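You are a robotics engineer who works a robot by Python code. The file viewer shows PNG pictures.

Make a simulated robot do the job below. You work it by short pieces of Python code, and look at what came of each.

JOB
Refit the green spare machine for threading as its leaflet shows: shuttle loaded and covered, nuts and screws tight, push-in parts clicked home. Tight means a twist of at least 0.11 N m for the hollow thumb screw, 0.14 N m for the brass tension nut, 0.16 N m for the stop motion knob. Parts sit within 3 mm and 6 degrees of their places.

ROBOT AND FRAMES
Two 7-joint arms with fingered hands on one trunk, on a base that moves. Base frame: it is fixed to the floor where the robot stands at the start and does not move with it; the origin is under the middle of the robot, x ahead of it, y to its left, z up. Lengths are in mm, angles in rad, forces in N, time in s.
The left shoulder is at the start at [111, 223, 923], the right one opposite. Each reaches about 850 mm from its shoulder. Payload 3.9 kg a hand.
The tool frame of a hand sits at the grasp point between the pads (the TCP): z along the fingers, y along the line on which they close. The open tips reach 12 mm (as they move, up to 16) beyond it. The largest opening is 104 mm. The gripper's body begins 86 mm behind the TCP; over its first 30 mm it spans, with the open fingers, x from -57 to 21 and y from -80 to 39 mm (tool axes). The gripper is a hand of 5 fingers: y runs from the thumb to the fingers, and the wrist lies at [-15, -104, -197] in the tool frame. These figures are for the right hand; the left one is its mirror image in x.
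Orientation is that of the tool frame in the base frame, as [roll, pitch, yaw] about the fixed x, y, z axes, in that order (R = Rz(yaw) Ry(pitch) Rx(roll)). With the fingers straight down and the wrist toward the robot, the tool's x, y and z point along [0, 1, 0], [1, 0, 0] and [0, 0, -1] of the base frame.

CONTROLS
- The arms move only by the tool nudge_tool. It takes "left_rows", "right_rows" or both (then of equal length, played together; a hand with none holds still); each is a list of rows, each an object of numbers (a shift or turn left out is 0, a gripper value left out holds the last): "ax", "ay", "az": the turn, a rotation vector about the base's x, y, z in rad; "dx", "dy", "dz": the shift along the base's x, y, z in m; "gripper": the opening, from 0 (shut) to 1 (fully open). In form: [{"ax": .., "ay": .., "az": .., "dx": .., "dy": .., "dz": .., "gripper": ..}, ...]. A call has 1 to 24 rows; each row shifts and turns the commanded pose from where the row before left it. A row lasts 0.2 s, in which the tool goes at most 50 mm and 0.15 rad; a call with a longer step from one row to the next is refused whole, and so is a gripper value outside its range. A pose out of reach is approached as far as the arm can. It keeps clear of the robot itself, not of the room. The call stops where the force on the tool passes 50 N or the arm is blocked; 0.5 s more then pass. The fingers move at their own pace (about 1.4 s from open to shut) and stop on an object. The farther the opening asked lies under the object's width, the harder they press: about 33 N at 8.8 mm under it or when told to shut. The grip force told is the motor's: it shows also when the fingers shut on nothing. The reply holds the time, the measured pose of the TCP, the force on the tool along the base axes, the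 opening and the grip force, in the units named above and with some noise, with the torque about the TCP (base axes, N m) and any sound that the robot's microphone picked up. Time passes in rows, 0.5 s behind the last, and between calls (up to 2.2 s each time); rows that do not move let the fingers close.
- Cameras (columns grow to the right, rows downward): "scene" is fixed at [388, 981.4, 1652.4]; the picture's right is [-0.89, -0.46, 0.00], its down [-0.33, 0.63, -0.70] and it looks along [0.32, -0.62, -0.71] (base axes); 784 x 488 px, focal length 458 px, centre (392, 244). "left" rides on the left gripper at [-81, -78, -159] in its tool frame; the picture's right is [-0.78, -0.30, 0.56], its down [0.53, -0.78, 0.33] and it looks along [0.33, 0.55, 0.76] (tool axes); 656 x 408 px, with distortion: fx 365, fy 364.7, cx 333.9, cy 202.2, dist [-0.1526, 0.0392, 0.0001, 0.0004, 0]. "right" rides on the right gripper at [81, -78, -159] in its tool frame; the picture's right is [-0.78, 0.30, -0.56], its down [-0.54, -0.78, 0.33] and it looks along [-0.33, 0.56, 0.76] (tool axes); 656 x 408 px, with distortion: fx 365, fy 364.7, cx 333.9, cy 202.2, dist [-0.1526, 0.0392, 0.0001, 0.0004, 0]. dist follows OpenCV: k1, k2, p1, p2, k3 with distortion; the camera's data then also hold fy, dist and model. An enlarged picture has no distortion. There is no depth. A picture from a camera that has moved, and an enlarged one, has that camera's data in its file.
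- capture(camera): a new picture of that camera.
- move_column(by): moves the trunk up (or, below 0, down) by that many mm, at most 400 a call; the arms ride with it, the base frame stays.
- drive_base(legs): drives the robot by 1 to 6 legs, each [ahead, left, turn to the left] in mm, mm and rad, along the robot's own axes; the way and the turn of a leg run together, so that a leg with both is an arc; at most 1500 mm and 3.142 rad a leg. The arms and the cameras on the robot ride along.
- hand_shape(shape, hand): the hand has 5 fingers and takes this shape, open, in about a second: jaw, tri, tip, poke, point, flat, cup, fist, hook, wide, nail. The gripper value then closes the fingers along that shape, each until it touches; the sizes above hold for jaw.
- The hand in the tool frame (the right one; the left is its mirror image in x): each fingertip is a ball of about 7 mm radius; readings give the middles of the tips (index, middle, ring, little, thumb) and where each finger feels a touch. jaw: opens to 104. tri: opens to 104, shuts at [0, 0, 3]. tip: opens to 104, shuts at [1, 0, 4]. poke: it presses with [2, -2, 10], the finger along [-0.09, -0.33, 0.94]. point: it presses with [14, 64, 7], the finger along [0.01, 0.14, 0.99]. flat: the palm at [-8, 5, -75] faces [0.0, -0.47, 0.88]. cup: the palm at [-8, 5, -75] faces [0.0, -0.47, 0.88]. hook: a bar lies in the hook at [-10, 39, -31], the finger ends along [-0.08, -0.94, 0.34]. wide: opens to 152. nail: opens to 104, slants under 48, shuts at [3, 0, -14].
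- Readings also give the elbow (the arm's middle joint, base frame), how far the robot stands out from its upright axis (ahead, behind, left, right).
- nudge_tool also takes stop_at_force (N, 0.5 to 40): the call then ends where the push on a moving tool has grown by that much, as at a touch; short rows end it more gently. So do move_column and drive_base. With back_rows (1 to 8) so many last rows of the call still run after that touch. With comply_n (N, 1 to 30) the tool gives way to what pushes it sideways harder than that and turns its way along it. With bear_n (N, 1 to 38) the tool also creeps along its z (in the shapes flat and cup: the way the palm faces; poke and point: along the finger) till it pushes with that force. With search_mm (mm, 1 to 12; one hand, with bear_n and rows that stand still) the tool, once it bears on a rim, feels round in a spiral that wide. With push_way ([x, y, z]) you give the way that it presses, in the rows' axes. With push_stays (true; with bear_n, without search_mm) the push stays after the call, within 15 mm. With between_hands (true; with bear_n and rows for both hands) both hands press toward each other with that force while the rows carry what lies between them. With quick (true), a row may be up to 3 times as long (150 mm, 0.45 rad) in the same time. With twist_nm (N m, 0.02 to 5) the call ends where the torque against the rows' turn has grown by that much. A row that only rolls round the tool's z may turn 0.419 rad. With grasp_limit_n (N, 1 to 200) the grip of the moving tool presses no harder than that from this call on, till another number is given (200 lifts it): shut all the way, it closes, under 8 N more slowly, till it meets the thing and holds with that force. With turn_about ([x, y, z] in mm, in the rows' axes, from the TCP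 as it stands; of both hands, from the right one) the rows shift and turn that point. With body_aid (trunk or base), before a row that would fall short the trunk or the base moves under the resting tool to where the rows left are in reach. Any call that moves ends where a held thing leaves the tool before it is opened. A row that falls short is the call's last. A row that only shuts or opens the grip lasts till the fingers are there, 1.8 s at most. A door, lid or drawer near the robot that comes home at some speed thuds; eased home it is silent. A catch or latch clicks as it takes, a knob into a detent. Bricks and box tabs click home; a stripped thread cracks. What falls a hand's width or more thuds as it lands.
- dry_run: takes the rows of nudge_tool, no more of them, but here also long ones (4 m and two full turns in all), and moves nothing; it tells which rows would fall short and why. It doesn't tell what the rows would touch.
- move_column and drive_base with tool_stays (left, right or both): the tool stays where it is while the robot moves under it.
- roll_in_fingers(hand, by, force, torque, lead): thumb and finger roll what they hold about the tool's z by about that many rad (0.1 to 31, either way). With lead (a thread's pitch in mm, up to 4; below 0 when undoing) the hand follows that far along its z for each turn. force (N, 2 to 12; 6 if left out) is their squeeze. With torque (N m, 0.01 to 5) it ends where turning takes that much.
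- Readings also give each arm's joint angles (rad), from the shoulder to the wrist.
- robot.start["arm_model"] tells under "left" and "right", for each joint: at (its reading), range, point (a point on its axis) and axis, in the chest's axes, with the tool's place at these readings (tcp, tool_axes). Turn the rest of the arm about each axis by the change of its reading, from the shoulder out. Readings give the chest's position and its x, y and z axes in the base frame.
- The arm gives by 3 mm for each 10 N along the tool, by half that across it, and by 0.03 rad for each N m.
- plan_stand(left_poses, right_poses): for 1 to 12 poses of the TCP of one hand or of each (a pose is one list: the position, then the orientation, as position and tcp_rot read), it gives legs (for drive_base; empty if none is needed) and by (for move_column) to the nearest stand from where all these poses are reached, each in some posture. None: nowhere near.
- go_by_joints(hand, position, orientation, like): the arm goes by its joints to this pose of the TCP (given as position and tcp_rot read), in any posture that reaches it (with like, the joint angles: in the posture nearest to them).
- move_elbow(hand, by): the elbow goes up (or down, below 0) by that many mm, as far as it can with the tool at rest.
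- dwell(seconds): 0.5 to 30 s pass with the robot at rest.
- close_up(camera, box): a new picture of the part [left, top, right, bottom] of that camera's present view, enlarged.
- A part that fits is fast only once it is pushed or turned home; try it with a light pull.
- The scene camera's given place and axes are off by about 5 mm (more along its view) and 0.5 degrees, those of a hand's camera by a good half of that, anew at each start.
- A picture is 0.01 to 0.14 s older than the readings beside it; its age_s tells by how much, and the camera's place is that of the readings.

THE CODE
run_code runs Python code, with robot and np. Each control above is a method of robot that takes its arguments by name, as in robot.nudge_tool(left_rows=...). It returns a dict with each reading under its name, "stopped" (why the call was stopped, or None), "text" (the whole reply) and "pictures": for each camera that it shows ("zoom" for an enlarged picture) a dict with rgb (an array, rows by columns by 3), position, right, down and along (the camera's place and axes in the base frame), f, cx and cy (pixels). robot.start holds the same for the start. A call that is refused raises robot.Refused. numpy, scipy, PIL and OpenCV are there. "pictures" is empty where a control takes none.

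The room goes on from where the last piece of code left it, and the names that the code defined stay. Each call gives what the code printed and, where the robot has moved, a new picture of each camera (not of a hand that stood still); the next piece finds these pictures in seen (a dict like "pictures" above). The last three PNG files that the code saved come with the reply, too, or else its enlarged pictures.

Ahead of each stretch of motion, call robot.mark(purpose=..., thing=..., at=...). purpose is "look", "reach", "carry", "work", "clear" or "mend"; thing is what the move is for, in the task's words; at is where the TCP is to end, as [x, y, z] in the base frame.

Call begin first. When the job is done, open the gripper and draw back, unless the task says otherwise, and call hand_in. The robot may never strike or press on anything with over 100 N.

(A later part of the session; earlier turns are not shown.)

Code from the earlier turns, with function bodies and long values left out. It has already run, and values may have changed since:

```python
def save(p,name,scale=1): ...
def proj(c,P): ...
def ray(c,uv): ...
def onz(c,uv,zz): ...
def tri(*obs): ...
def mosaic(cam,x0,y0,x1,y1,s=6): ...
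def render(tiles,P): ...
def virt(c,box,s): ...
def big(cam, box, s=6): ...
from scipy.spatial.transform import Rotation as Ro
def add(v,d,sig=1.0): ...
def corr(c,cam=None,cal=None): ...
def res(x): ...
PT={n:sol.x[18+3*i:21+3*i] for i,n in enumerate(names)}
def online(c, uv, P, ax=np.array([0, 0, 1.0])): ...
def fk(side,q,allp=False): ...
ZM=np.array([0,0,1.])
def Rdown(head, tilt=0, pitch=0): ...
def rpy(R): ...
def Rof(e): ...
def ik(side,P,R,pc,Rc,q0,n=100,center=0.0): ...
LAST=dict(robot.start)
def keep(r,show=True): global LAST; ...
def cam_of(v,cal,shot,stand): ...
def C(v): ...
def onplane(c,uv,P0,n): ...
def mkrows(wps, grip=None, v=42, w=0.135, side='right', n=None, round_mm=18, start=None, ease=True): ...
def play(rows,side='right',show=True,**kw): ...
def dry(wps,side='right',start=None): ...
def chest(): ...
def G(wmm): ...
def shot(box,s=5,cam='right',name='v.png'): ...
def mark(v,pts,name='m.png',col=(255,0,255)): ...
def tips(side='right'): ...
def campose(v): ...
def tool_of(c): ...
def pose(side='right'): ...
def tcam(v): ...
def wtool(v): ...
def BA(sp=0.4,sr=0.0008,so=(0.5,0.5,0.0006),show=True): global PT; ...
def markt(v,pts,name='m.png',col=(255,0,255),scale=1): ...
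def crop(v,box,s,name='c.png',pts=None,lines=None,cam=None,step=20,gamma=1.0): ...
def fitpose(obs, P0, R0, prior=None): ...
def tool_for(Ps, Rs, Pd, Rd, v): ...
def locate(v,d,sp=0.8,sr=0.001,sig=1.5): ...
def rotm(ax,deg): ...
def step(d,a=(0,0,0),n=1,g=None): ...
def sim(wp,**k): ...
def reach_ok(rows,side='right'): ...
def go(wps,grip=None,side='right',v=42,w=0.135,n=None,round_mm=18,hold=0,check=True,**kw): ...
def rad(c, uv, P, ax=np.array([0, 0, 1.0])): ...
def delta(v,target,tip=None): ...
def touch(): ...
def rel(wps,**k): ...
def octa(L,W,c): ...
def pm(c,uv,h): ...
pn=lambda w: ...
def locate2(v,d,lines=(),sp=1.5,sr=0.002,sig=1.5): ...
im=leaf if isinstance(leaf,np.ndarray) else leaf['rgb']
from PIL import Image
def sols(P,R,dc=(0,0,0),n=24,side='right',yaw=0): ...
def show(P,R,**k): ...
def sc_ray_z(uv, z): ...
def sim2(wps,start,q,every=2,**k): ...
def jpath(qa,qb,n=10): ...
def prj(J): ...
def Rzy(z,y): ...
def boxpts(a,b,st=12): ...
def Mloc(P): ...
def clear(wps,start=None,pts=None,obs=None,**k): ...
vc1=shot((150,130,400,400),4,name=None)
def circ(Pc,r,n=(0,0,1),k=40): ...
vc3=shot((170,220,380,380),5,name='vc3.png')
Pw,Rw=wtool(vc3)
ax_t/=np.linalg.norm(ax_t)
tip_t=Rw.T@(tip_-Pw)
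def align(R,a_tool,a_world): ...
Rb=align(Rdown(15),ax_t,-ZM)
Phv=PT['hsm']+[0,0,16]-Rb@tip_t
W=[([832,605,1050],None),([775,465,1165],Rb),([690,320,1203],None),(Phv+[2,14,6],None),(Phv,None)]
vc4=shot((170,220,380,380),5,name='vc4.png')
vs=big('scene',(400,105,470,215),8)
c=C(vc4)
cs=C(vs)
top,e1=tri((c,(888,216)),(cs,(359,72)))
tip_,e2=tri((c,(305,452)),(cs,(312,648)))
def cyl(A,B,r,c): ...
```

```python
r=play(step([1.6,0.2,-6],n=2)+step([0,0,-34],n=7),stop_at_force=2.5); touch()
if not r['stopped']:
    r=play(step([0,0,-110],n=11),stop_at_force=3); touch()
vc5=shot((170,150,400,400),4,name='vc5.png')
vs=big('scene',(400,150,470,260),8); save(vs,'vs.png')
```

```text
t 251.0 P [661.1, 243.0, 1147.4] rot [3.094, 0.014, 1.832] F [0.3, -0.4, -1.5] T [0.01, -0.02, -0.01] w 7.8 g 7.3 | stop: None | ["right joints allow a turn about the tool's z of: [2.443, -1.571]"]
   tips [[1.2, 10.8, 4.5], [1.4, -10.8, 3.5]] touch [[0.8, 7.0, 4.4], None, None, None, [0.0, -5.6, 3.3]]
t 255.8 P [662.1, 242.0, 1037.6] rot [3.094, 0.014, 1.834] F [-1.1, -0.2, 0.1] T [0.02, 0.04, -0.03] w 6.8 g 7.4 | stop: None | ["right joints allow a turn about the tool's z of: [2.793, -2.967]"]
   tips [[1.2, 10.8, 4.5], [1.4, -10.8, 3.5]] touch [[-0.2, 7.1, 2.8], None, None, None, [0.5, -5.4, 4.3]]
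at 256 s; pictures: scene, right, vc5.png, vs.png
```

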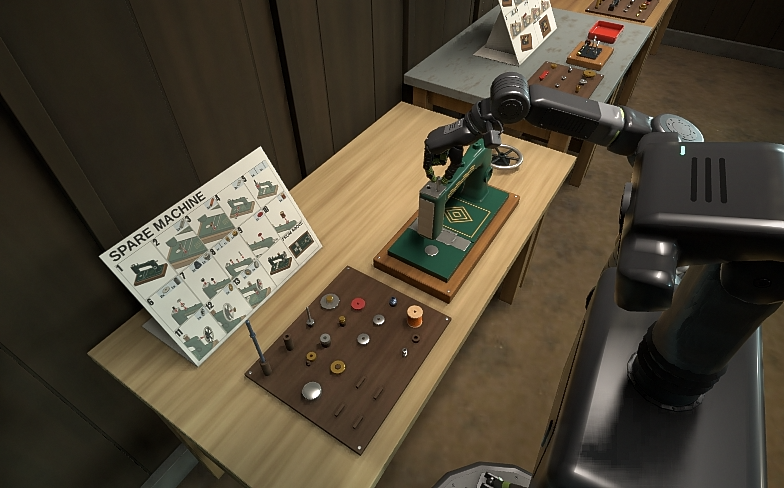

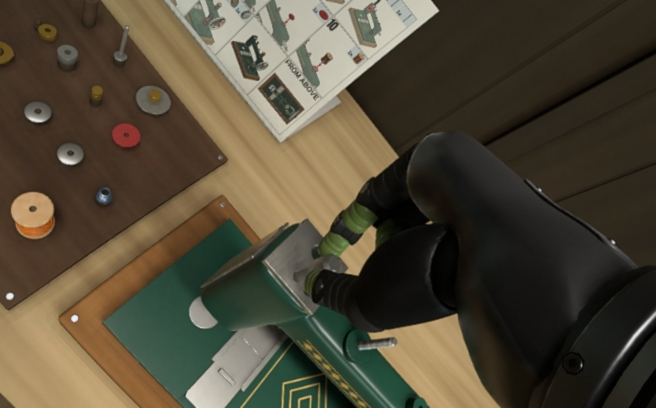

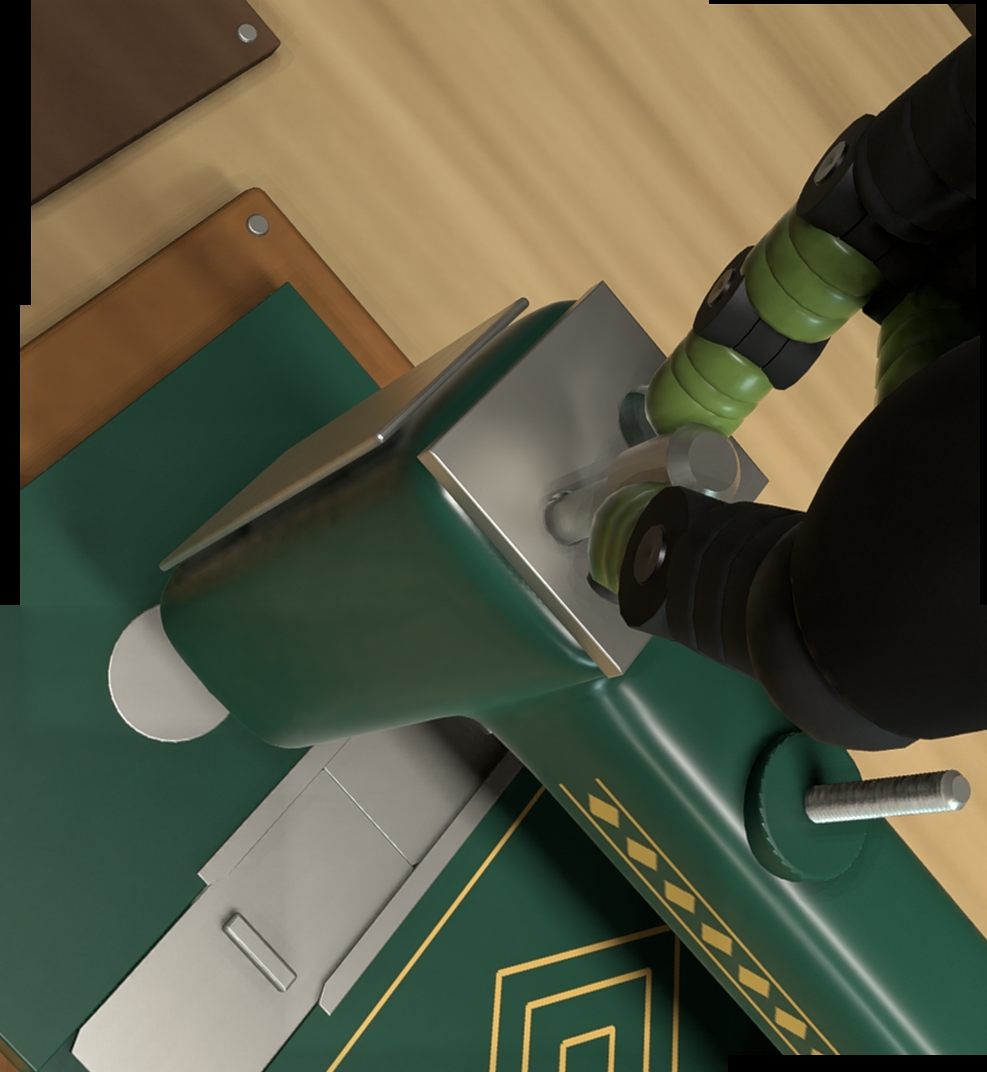

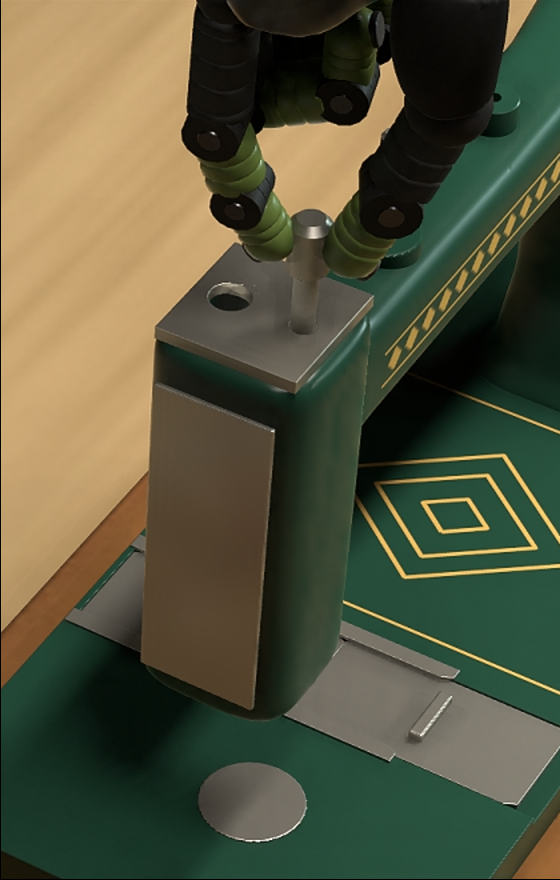

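```python
r=play(step([0,0,-16],n=2)+step([0,0,-9],n=3),stop_at_force=3); touch()
vs=big('scene',(410,165,460,205),14); save(vs,'vs.png')
```

```text
t 257.7 P [660.4, 243.1, 1018.9] rot [3.092, 0.014, 1.833] F [-0.2, -0.8, -0.3] T [0.0, 0.02, -0.02] w 6.9 g 6.9 | stop: stopped in row 5 (right hand): the force on the tool changed by as much as was asked; the commanded pose now lies on the row's line, as far along as the tool got | ["right joints allow a turn about the tool's z of: [2.793, -2.967]", "stopped in row 5 (right hand): the force on the tool changed by as much as was asked; the commanded pose now lies on the row's line, as far along as the tool got"]
   tips [[1.2, 10.8, 4.5], [0.0, -11.1, 4.2]] touch [[0.8, 6.0, 3.8], None, None, None, [0.0, -4.4, 4.9]]
at 258 s; pictures: scene, right, vs.png
```

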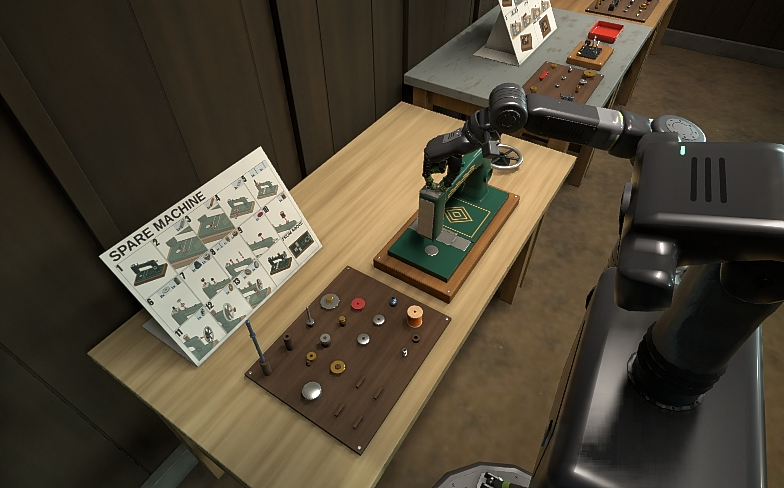

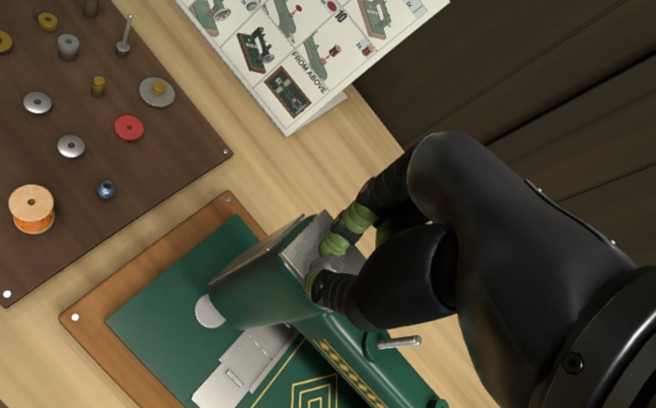

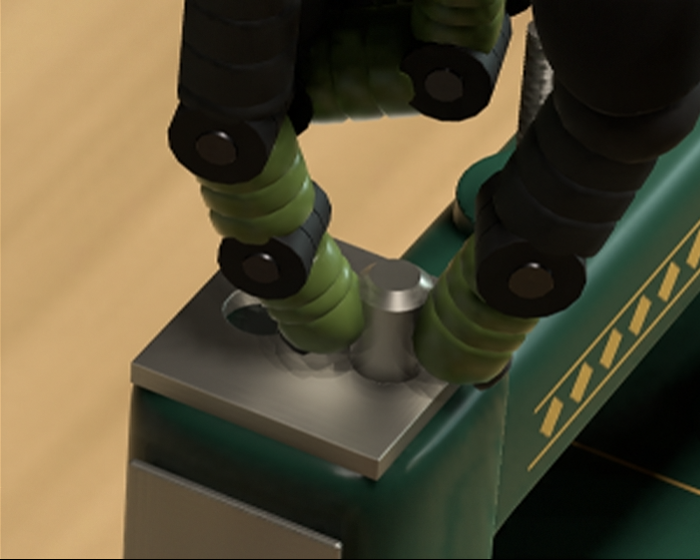

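```python
a=Image.fromarray(im)
parts=[a.crop(b).resize(((b[2]-b[0])*5,(b[3]-b[1])*5),Image.LANCZOS) for b in [(120,790,330,990),(530,770,740,970),(870,790,1080,990),(1330,1090,1540,1290)]]
o=Image.new('RGB',(2100,2000)); 
for i,p in enumerate(parts): o.paste(p,((i%2)*1050,(i//2)*1000))
o.resize((1400,1333),Image.LANCZOS).save('lz.png')
```

```text
at 258 s; pictures: lz.png
```

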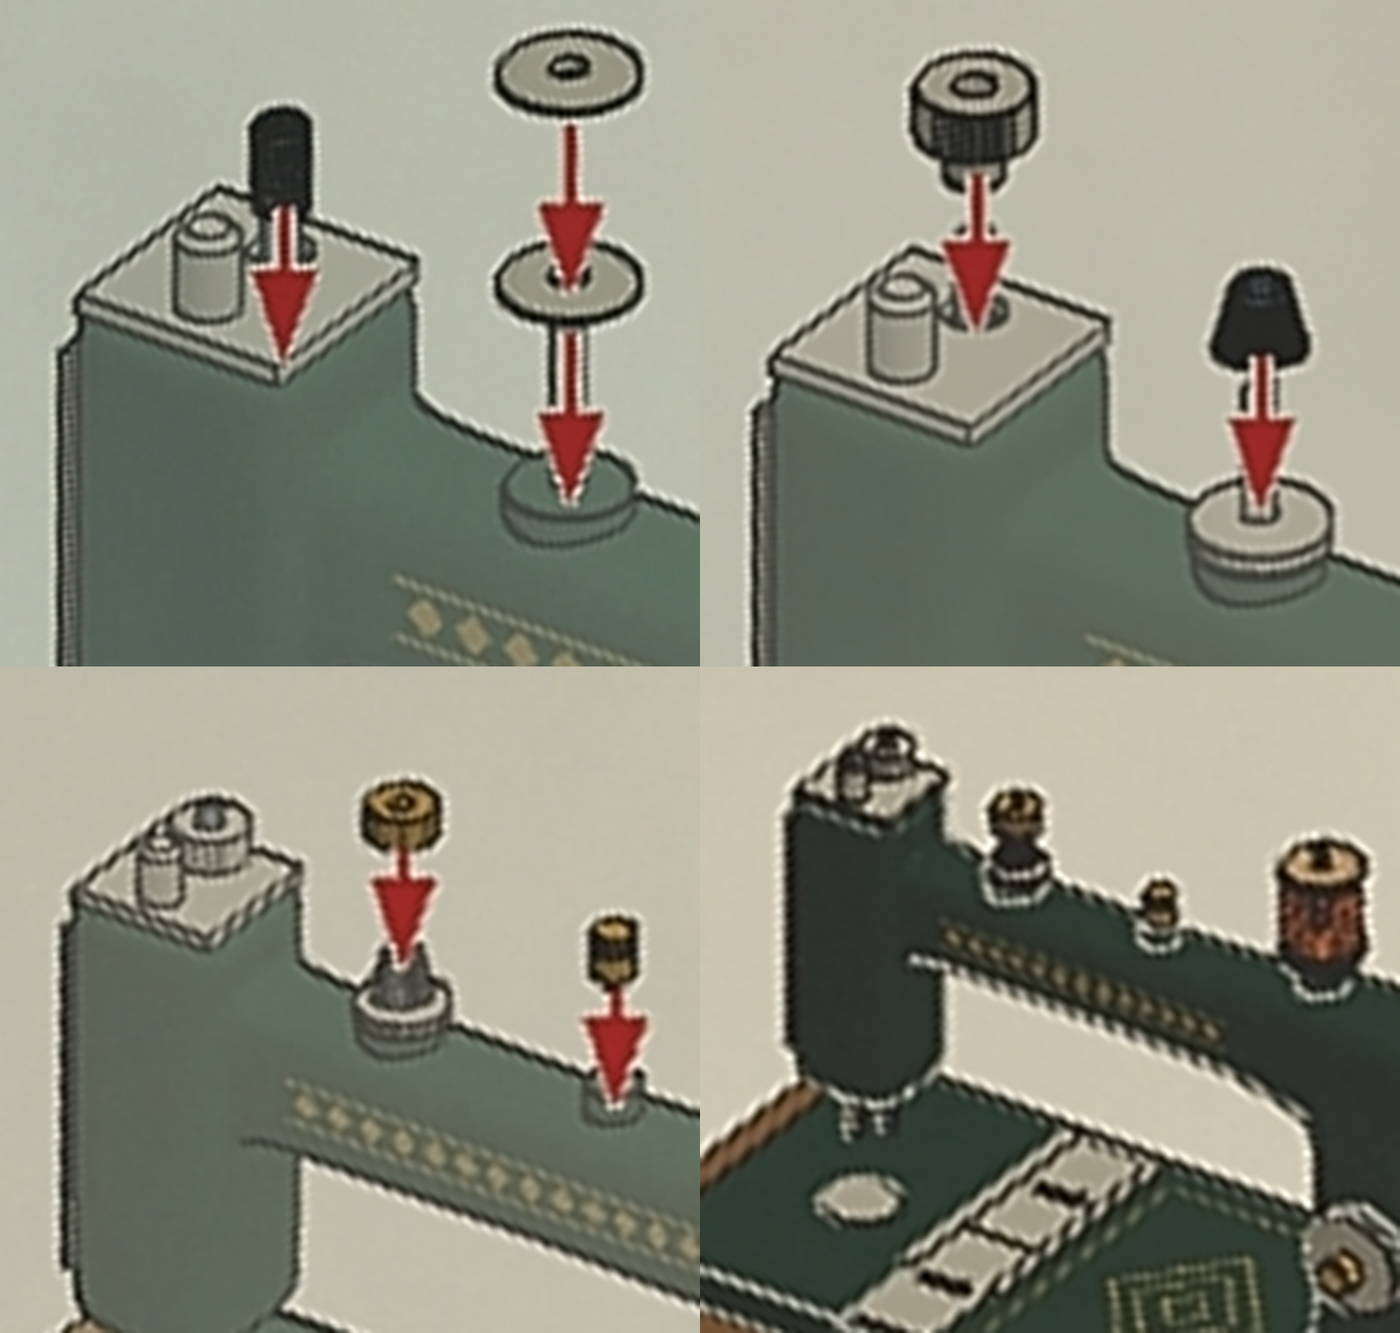

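```python
robot.mark(purpose='clear',thing='needle bar',at=[662,246,1045])
r=play([{'gripper':G(26)}])
P,R=pose()
robot.mark(purpose='reach',thing='presser bar',at=PT['bar2'].round().tolist())
W=[(P+[0,0,28],None),([700,340,1055],Rdown(25)),([822,630,1010],Rdown(50)),(PT['bar2']+[0,0,28],None)]
r=go(W); touch()
vd1=shot((120,130,400,400),4,name=None); mark(vd1,{k:PT[k] for k in ['h1','bar2','nut','scr','wash','peg','pin','tbl']},'m.png')
vs=big('scene',(410,165,460,255),10); save(vs,'vs.png')
```

```text
t 259.2 P [660.5, 242.8, 1018.5] rot [3.092, 0.014, 1.832] F [-0.1, -0.5, 0.5] T [0.0, 0.01, 0.01] w 26.7 g 0.0 | stop: None | ["right joints allow a turn about the tool's z of: [2.793, -2.967]"]
t 263.0 P [842.3, 683.4, 986.2] rot [-3.14, 0.007, 2.441] F [-1.0, -0.7, 0.3] T [-0.03, -0.04, 0.01] w 26.7 g 0.0 | stop: None | ["right joints allow a turn about the tool's z of: [2.094, -0.873]"]
  err [1.1 0.2 1.3] [-0.003 -0.002 -0.002] q [1.606, 0.286, -1.41, 1.222, 1.454, -1.061, 0.059] elb [587.6, 360.6, 1144.5]
   tips [[-0.8, 20.3, 4.0], [-0.6, -20.5, 3.2]] touch None
h1 [ 535.1 1055.8]; bar2 [814.2 605.3]; nut [ 209.3 1157.4]; peg [ 191.7 1084.5]; tbl [550.8 633.9];
at 263 s; pictures: scene, right, m.png, vs.png
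```

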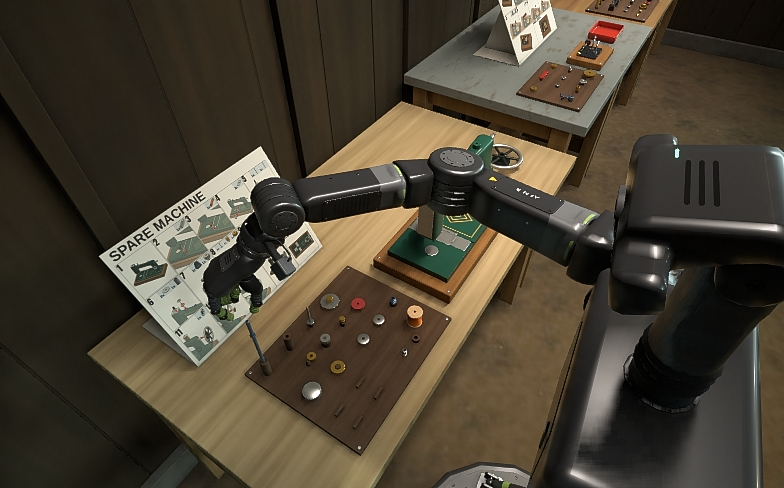

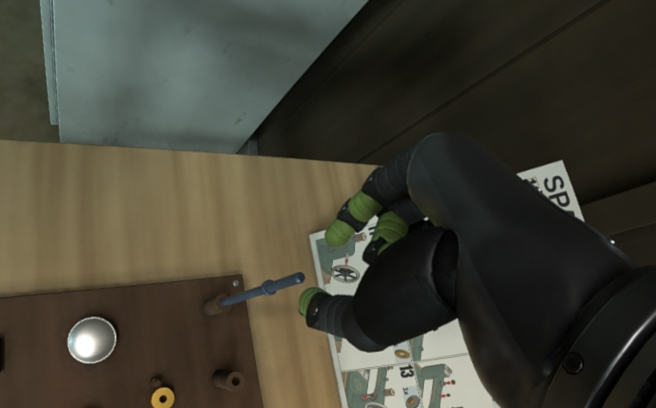

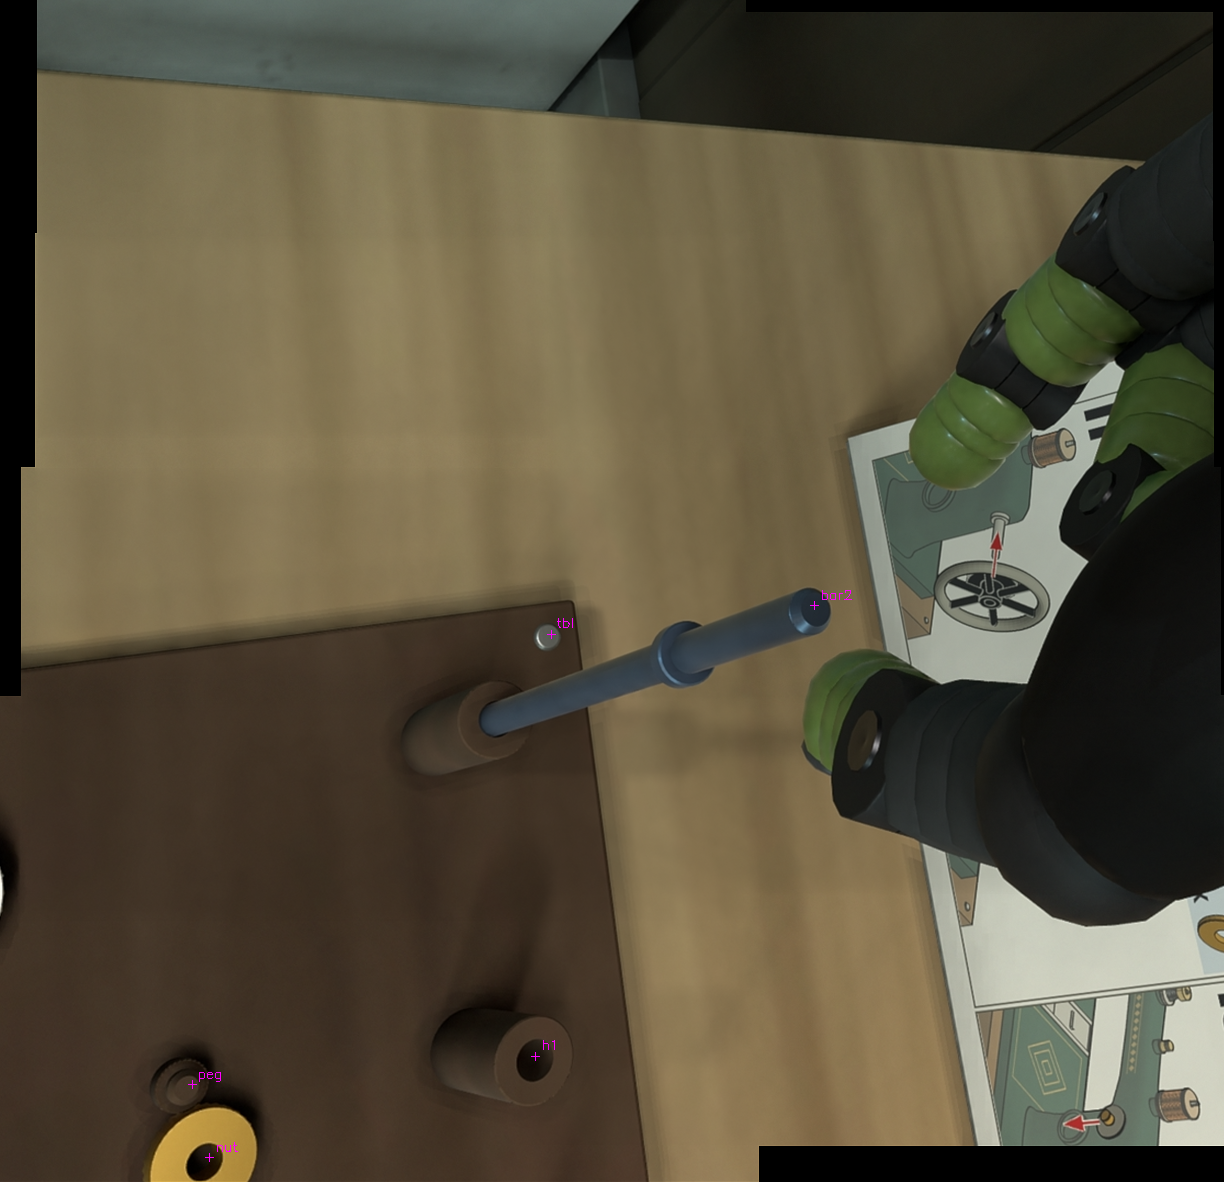

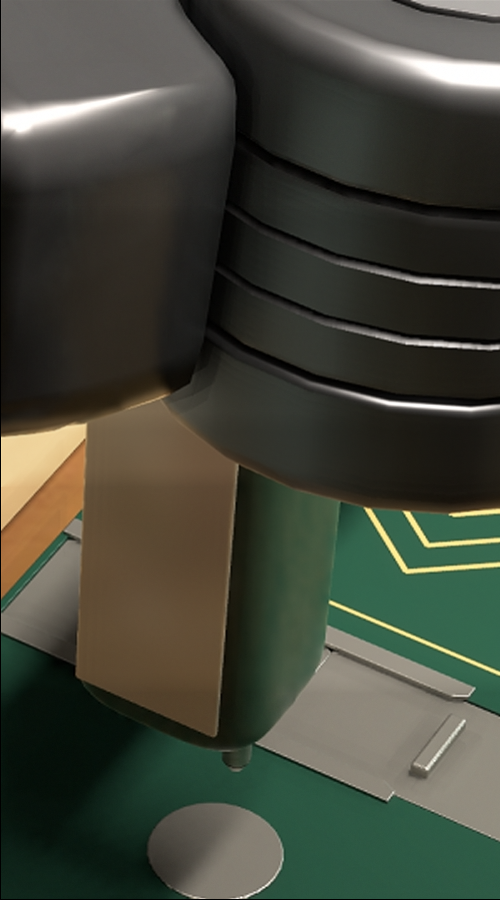

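```python
locate2(vd1,{'bar2':(814,610),'tbl':(547,636),'h1':(535,1060),'nut':(204,1162),'peg':(183,1089)})
c=C(vd1); print('top by two views',tri((c,(814,610)),(C(vc1),(396,189))), 'holder',onz(c,(495,719),815))
B2=tri((c,(814,610)),(C(vc1),(396,189)))[0]; B2=onz(c,(814,610),958.1)
d=delta(vd1,B2-[0,0,6.0]); print(d)
r=play(step([d[0],d[1],d[2]*0.5],n=1,g=G(20))+step([0,0,d[2]*0.35],n=1)+step([0,0,d[2]*0.15],n=1)+[{}]+[{'gripper':0.0}],grasp_limit_n=7); touch()
vd2=shot((200,150,400,360),4,name='vd2.png')
```

```text
shot [-0.4103 -0.3437  1.6089 -0.0004  0.0015 -0.0012] res px [-0.5 -0.8  1.1 -0.4 -3.2  0.5 -0.2  0.7  3.1  0.3]
top by two views (array([837.1, 681.9, 961.9]), array([0., 0.])) holder [839.94891484 682.11923602 815.        ]
[ -1.59046403  -0.76573364 -30.79796394]
t 265.5 P [839.7, 681.0, 955.8] rot [-3.141, 0.006, 2.444] F [0.6, -0.1, 1.3] T [0.01, -0.01, -0.03] w 5.6 g 5.2 | stop: None | ["right joints allow a turn about the tool's z of: [2.094, -0.873]"]
   tips [[0.6, 8.9, 3.6], [0.1, -8.5, 1.7]] touch [[-0.6, 3.8, 4.3], None, None, None, [-1.3, -1.0, 2.2]]
at 266 s; pictures: scene, right, vd2.png
```

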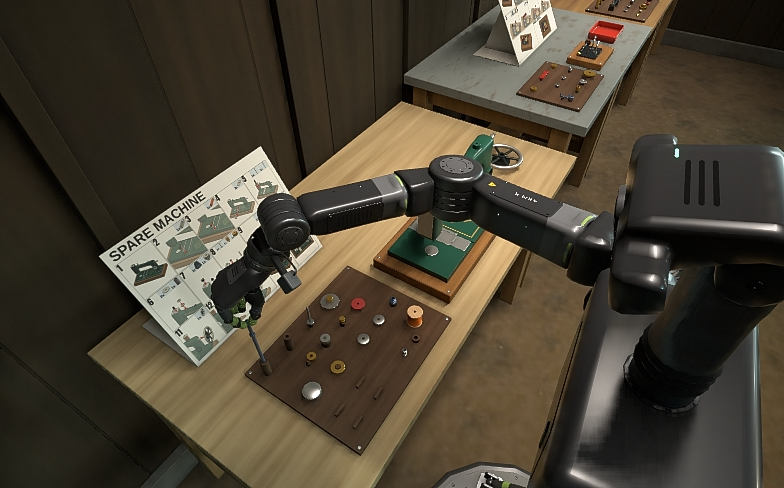

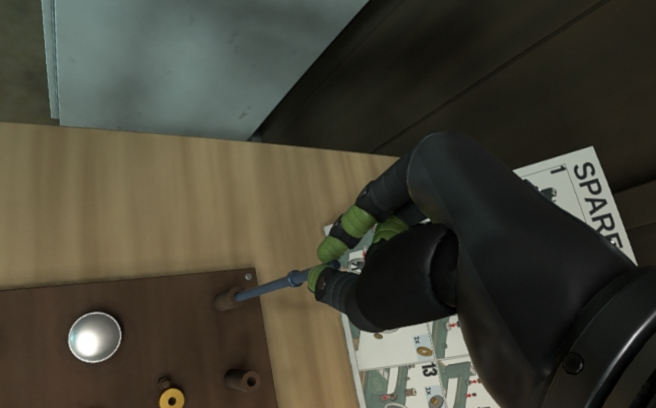

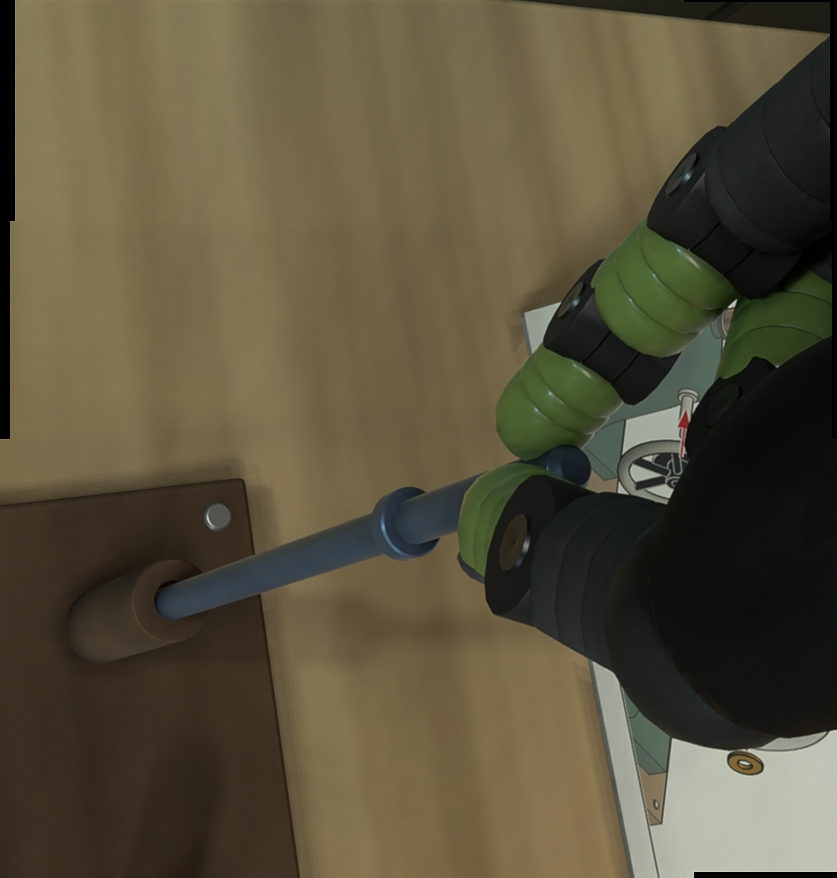

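```python
print(onplane(tcam(vd2),(571,466),np.array([0,0,-2.9]),np.array([0,0,1.])).round(1))
robot.mark(purpose='carry',thing='presser bar',at=[684,241,1018])
r=play([{}]+step([0,0,6],n=1)+step([0,0,48],n=3)+step([0,0,16],n=1)); touch()
vd3=shot((170,220,380,400),5,name='vd3.png')
vs=big('scene',(205,265,300,385),8); save(vs,'vs.png')
```

```text
[-1.3  1.1 -2.9]
t 266.9 P [840.0, 680.7, 977.5] rot [-3.141, 0.006, 2.444] F [-0.1, -0.4, -0.7] T [-0.02, 0.02, 0.02] w 1.8 g 4.2 | stop: stopped in row 5 (right hand): the held thing left the tool; the commanded pose is now the measured one | ["right joints allow a turn about the tool's z of: [2.094, -0.873]", 'stopped in row 5 (right hand): the held thing left the tool; the commanded pose is now the measured one']
   tips [[2.7, 5.5, 2.5], [0.4, -4.4, 1.4]] touch None
at 267 s; pictures: scene, right, vd3.png, vs.png
```

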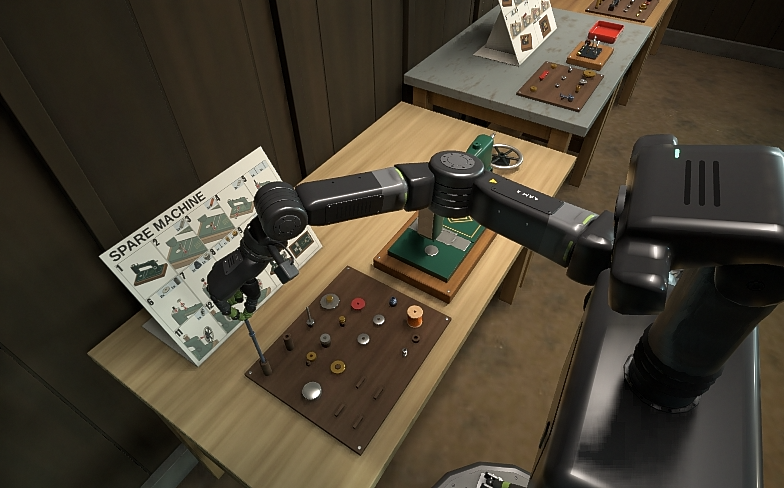

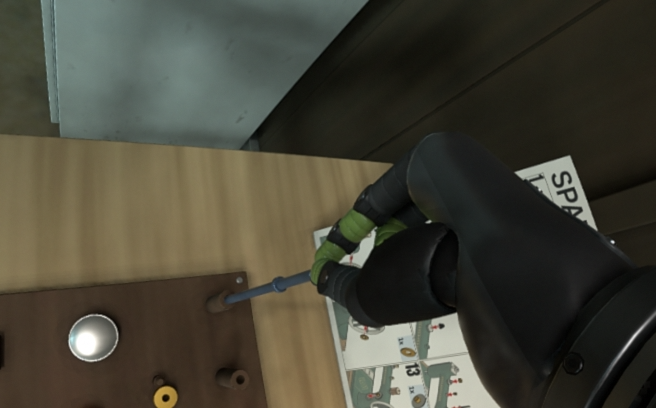

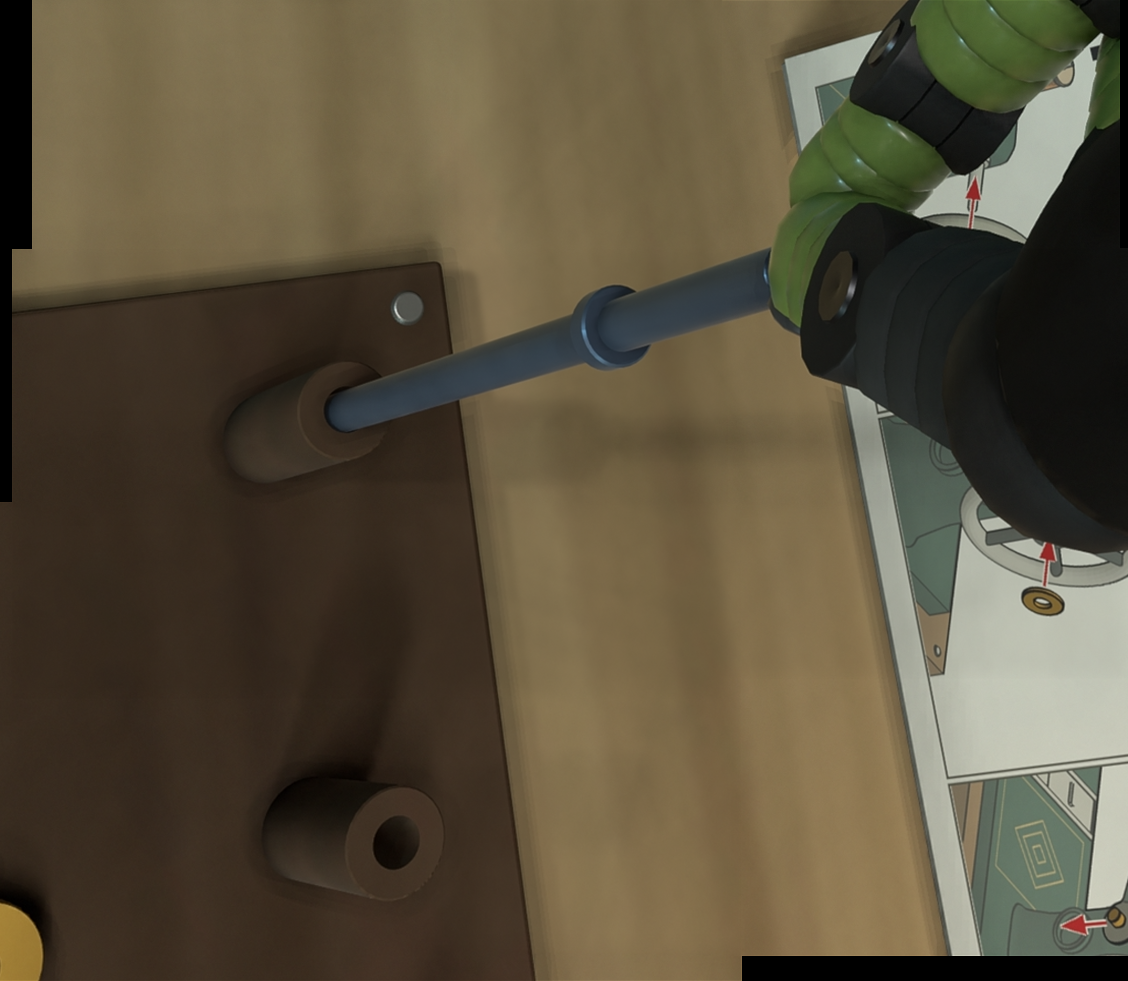

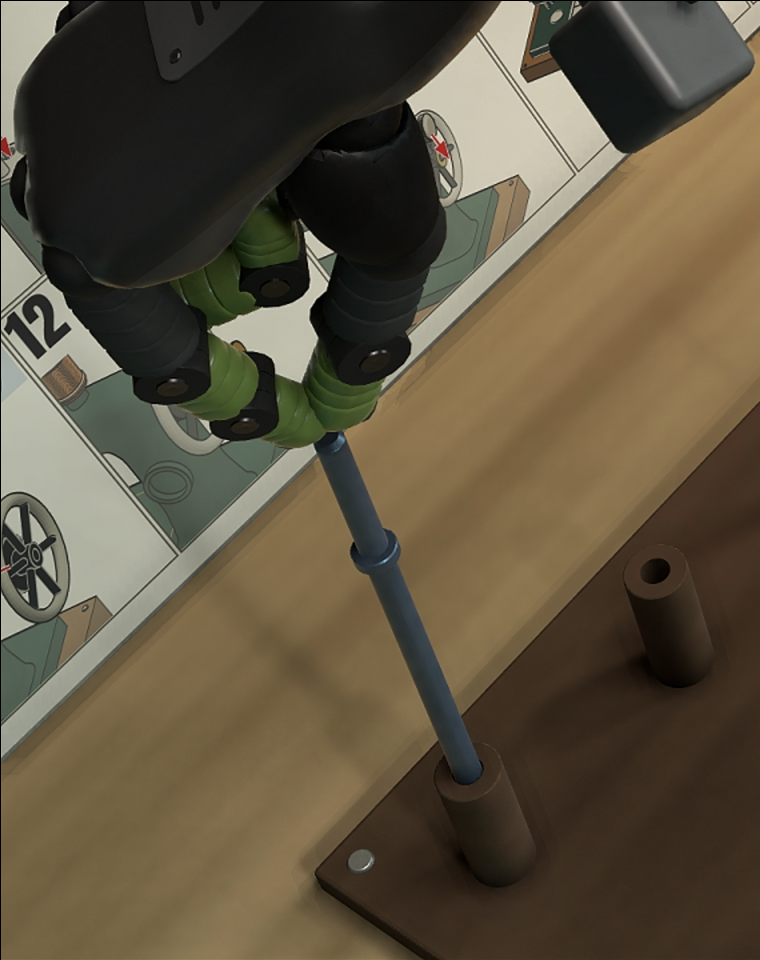

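```python
robot.mark(purpose='mend',thing='presser bar',at=[839,682,955])
r=keep(robot.hand_shape(shape='tri',hand='right')); print(LAST['right_fingertips'])
r=play([{'gripper':G(24)}]); print(LAST['right_fingertips'])
vd4=shot((170,150,400,400),4,name='vd4.png')
vs=big('scene',(205,265,300,385),8); save(vs,'vs.png')
```

```text
t 267.8 P [839.7, 680.6, 977.1] rot [-3.141, 0.006, 2.444] F [0.1, -0.2, 0.2] T [0.0, 0.0, -0.03] w 93.4 g 0.0 | stop: None | []
[[7.5, 55.5, 3.3], [-9.0, 50.7, 4.0], [-24.4, -7.5, -55.7], [-36.3, -7.9, -62.4], [1.2, -57.0, 1.7]]
t 270.2 P [839.7, 680.6, 977.2] rot [-3.141, 0.006, 2.444] F [-0.2, 0.3, -0.2] T [-0.02, 0.0, -0.02] w 23.7 g 0.0 | stop: None | ["right joints allow a turn about the tool's z of: [2.094, -0.873]"]
[[8.1, 18.0, 3.9], [-8.7, 19.3, 4.3], [-25.1, -7.9, -55.4], [-36.0, -7.6, -62.0], [0.3, -18.7, 3.0]]
at 270 s; pictures: scene, right, vd4.png, vs.png
```

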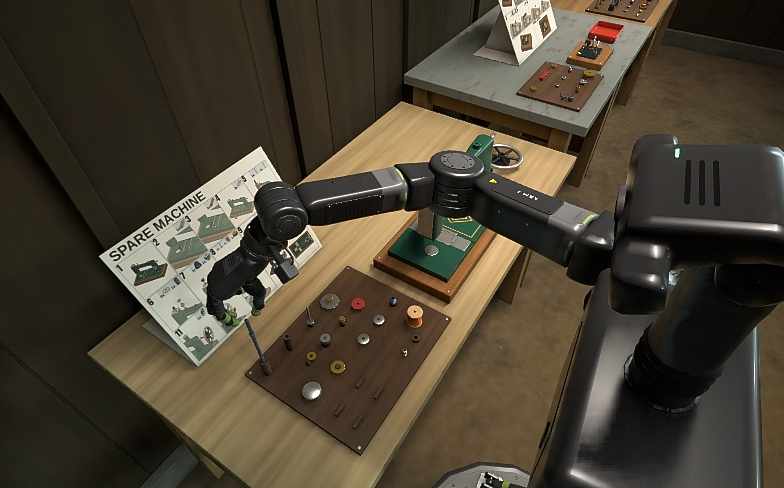

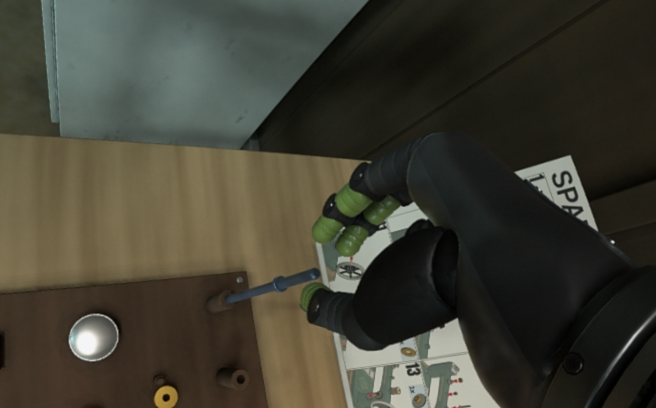

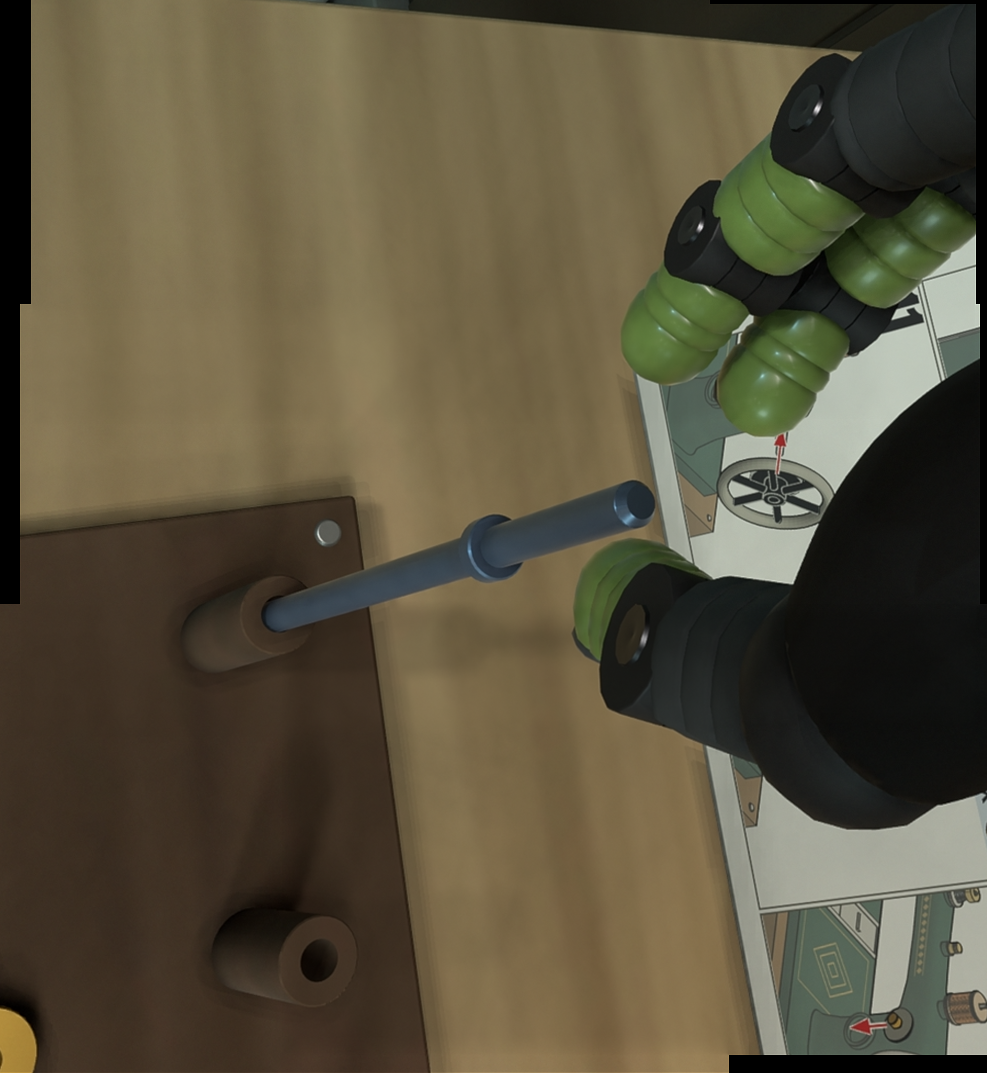

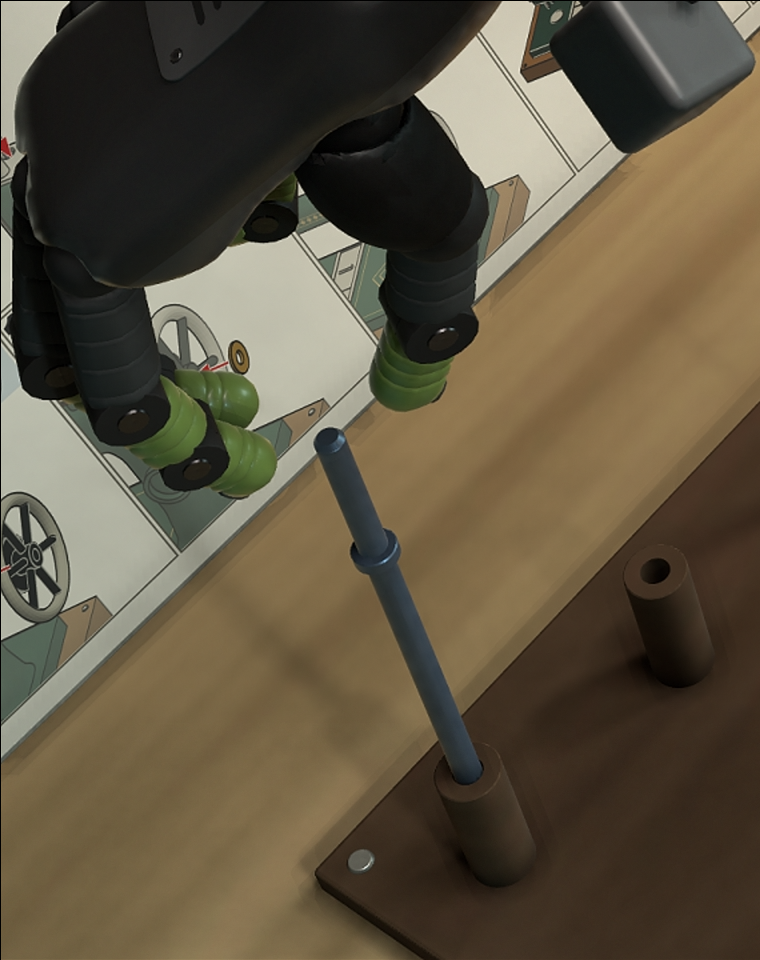

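```python
PT['h1']=np.array([833.2,612.6,816.3])
cs=C(vs); print(proj(cs,PT['h1']),proj(cs,PT['tbl']))
locate2(vd4,{'tbl':(328,532),'h1':(319,960)},sp=1.0,sr=0.001)
c=C(vd4); T2,e=tri((c,(640,503)),(cs,(329,437))); print(T2,e,'h1',tri((c,(319,960)),(cs,(655,571))),'tbl',tri((c,(328,532)),(cs,(361,860))))
print('collar',tri((c,(497,546)),(cs,(375,547))))
Pw,Rw=wtool(vd4); print(Rw.T@(T2-Pw))
t=np.array(LAST['right_fingertips'],float)
crop(vd4,(540,250,900,700),2,'c1.png',pts={'ix':Pw+Rw@t[0],'mi':Pw+Rw@t[1],'th':Pw+Rw@t[4]})
crop(vs,(150,300,500,560),2.5,'c2.png',pts={'ix':Pw+Rw@t[0],'mi':Pw+Rw@t[1],'th':Pw+Rw@t[4]})
```

```text
[656.13309453 569.47705665] [361.41971365 860.09621868]
shot [ 0.4709 -0.5601  0.0874  0.0002  0.0002  0.0001] res px [ 0.6 -0.6 -0.2  0.2]
[844.2 680.  957.4] [0.1 0.1] h1 (array([833.8, 612.4, 814.9]), array([0.1, 0.1])) tbl (array([873.2, 700.1, 770.3]), array([0.2, 0.2]))
collar (array([843. , 680.7, 914.1]), array([0.1, 0.1]))
[-3.49629768  1.90072892 20.5333102 ]
at 270 s; pictures: c1.png, c2.png
```

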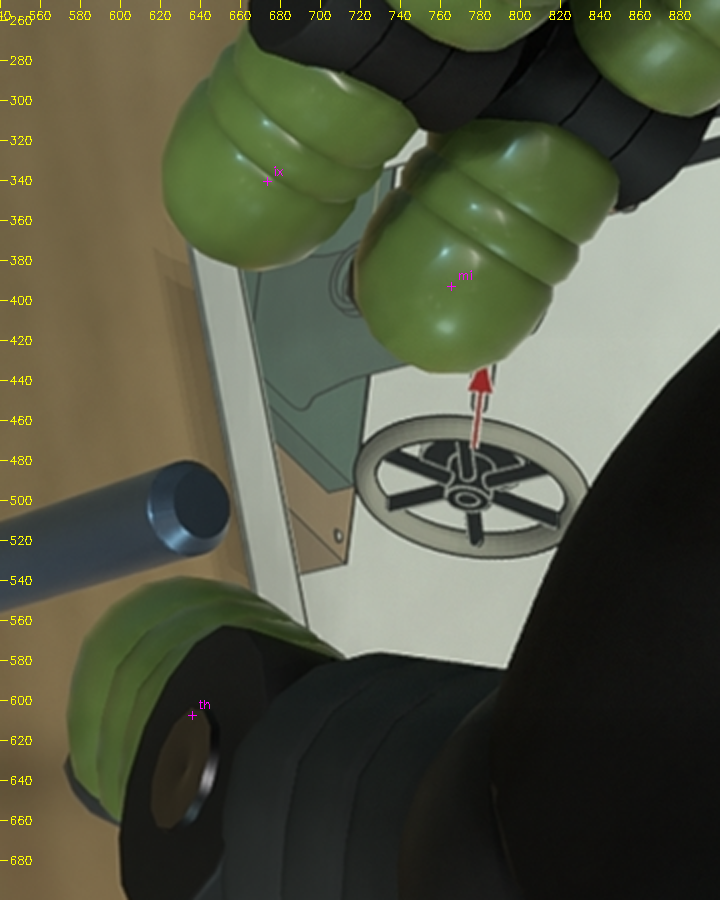

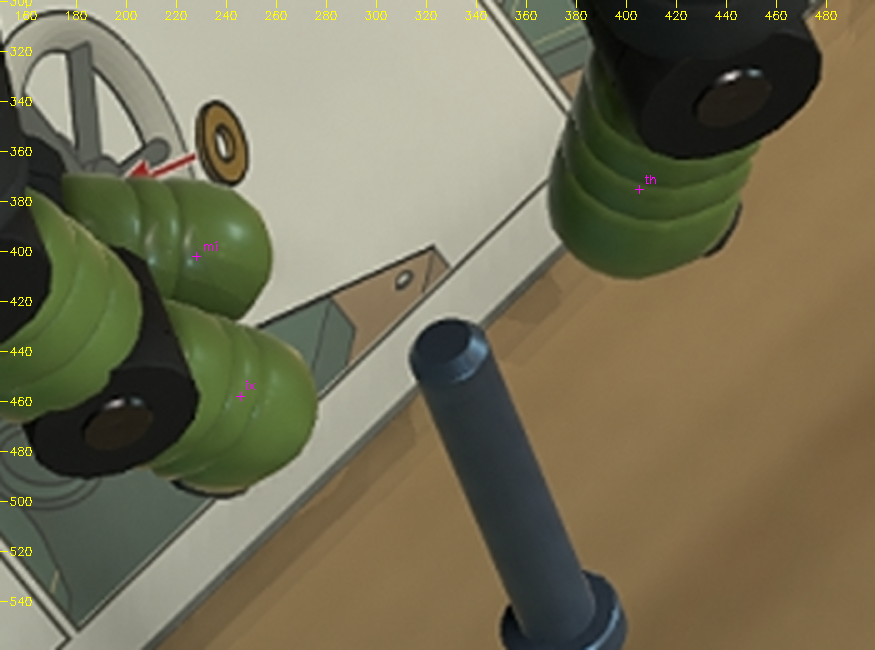

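```python
TRI=np.array([-0.3,1.8,3.6])
axb=np.array([840.0,682.0,812])-T2; axb/=np.linalg.norm(axb); print(axb)
d=delta(vd4,T2+axb*7.0,TRI); print(d)
r=play(step([d[0],d[1],d[2]*0.45],n=1)+step([0,0,d[2]*0.4],n=1)+step([0,0,d[2]*0.15],n=1)+[{}]+[{'gripper':0.0}]+[{}]*2,grasp_limit_n=7); print(LAST['right_fingertips'],LAST.get('right_touch'))
vd5=shot((200,150,400,360),4,name='vd5.png')
vs=big('scene',(215,295,285,385),10); save(vs,'vs.png')
```

```text
[-0.02887106  0.01374812 -0.99948859]
[  2.31815365  -1.95398557 -23.92002445]
t 273.0 P [843.5, 678.7, 953.4] rot [-3.139, 0.006, 2.444] F [-3.1, -0.4, 1.1] T [-0.04, 0.01, 0.0] w 0.0 g 7.0 | stop: None | ["right joints allow a turn about the tool's z of: [2.094, -0.873]"]
[[7.5, 0.2, 3.1], [-9.2, 2.5, 2.5], [-24.5, -6.6, -61.5], [-35.1, -7.3, -66.6], [-0.7, -4.8, 2.5]] [None, [-3.1, 3.9, 1.0], None, None, [1.1, 0.2, 2.7]]
at 273 s; pictures: scene, right, vd5.png, vs.png
```

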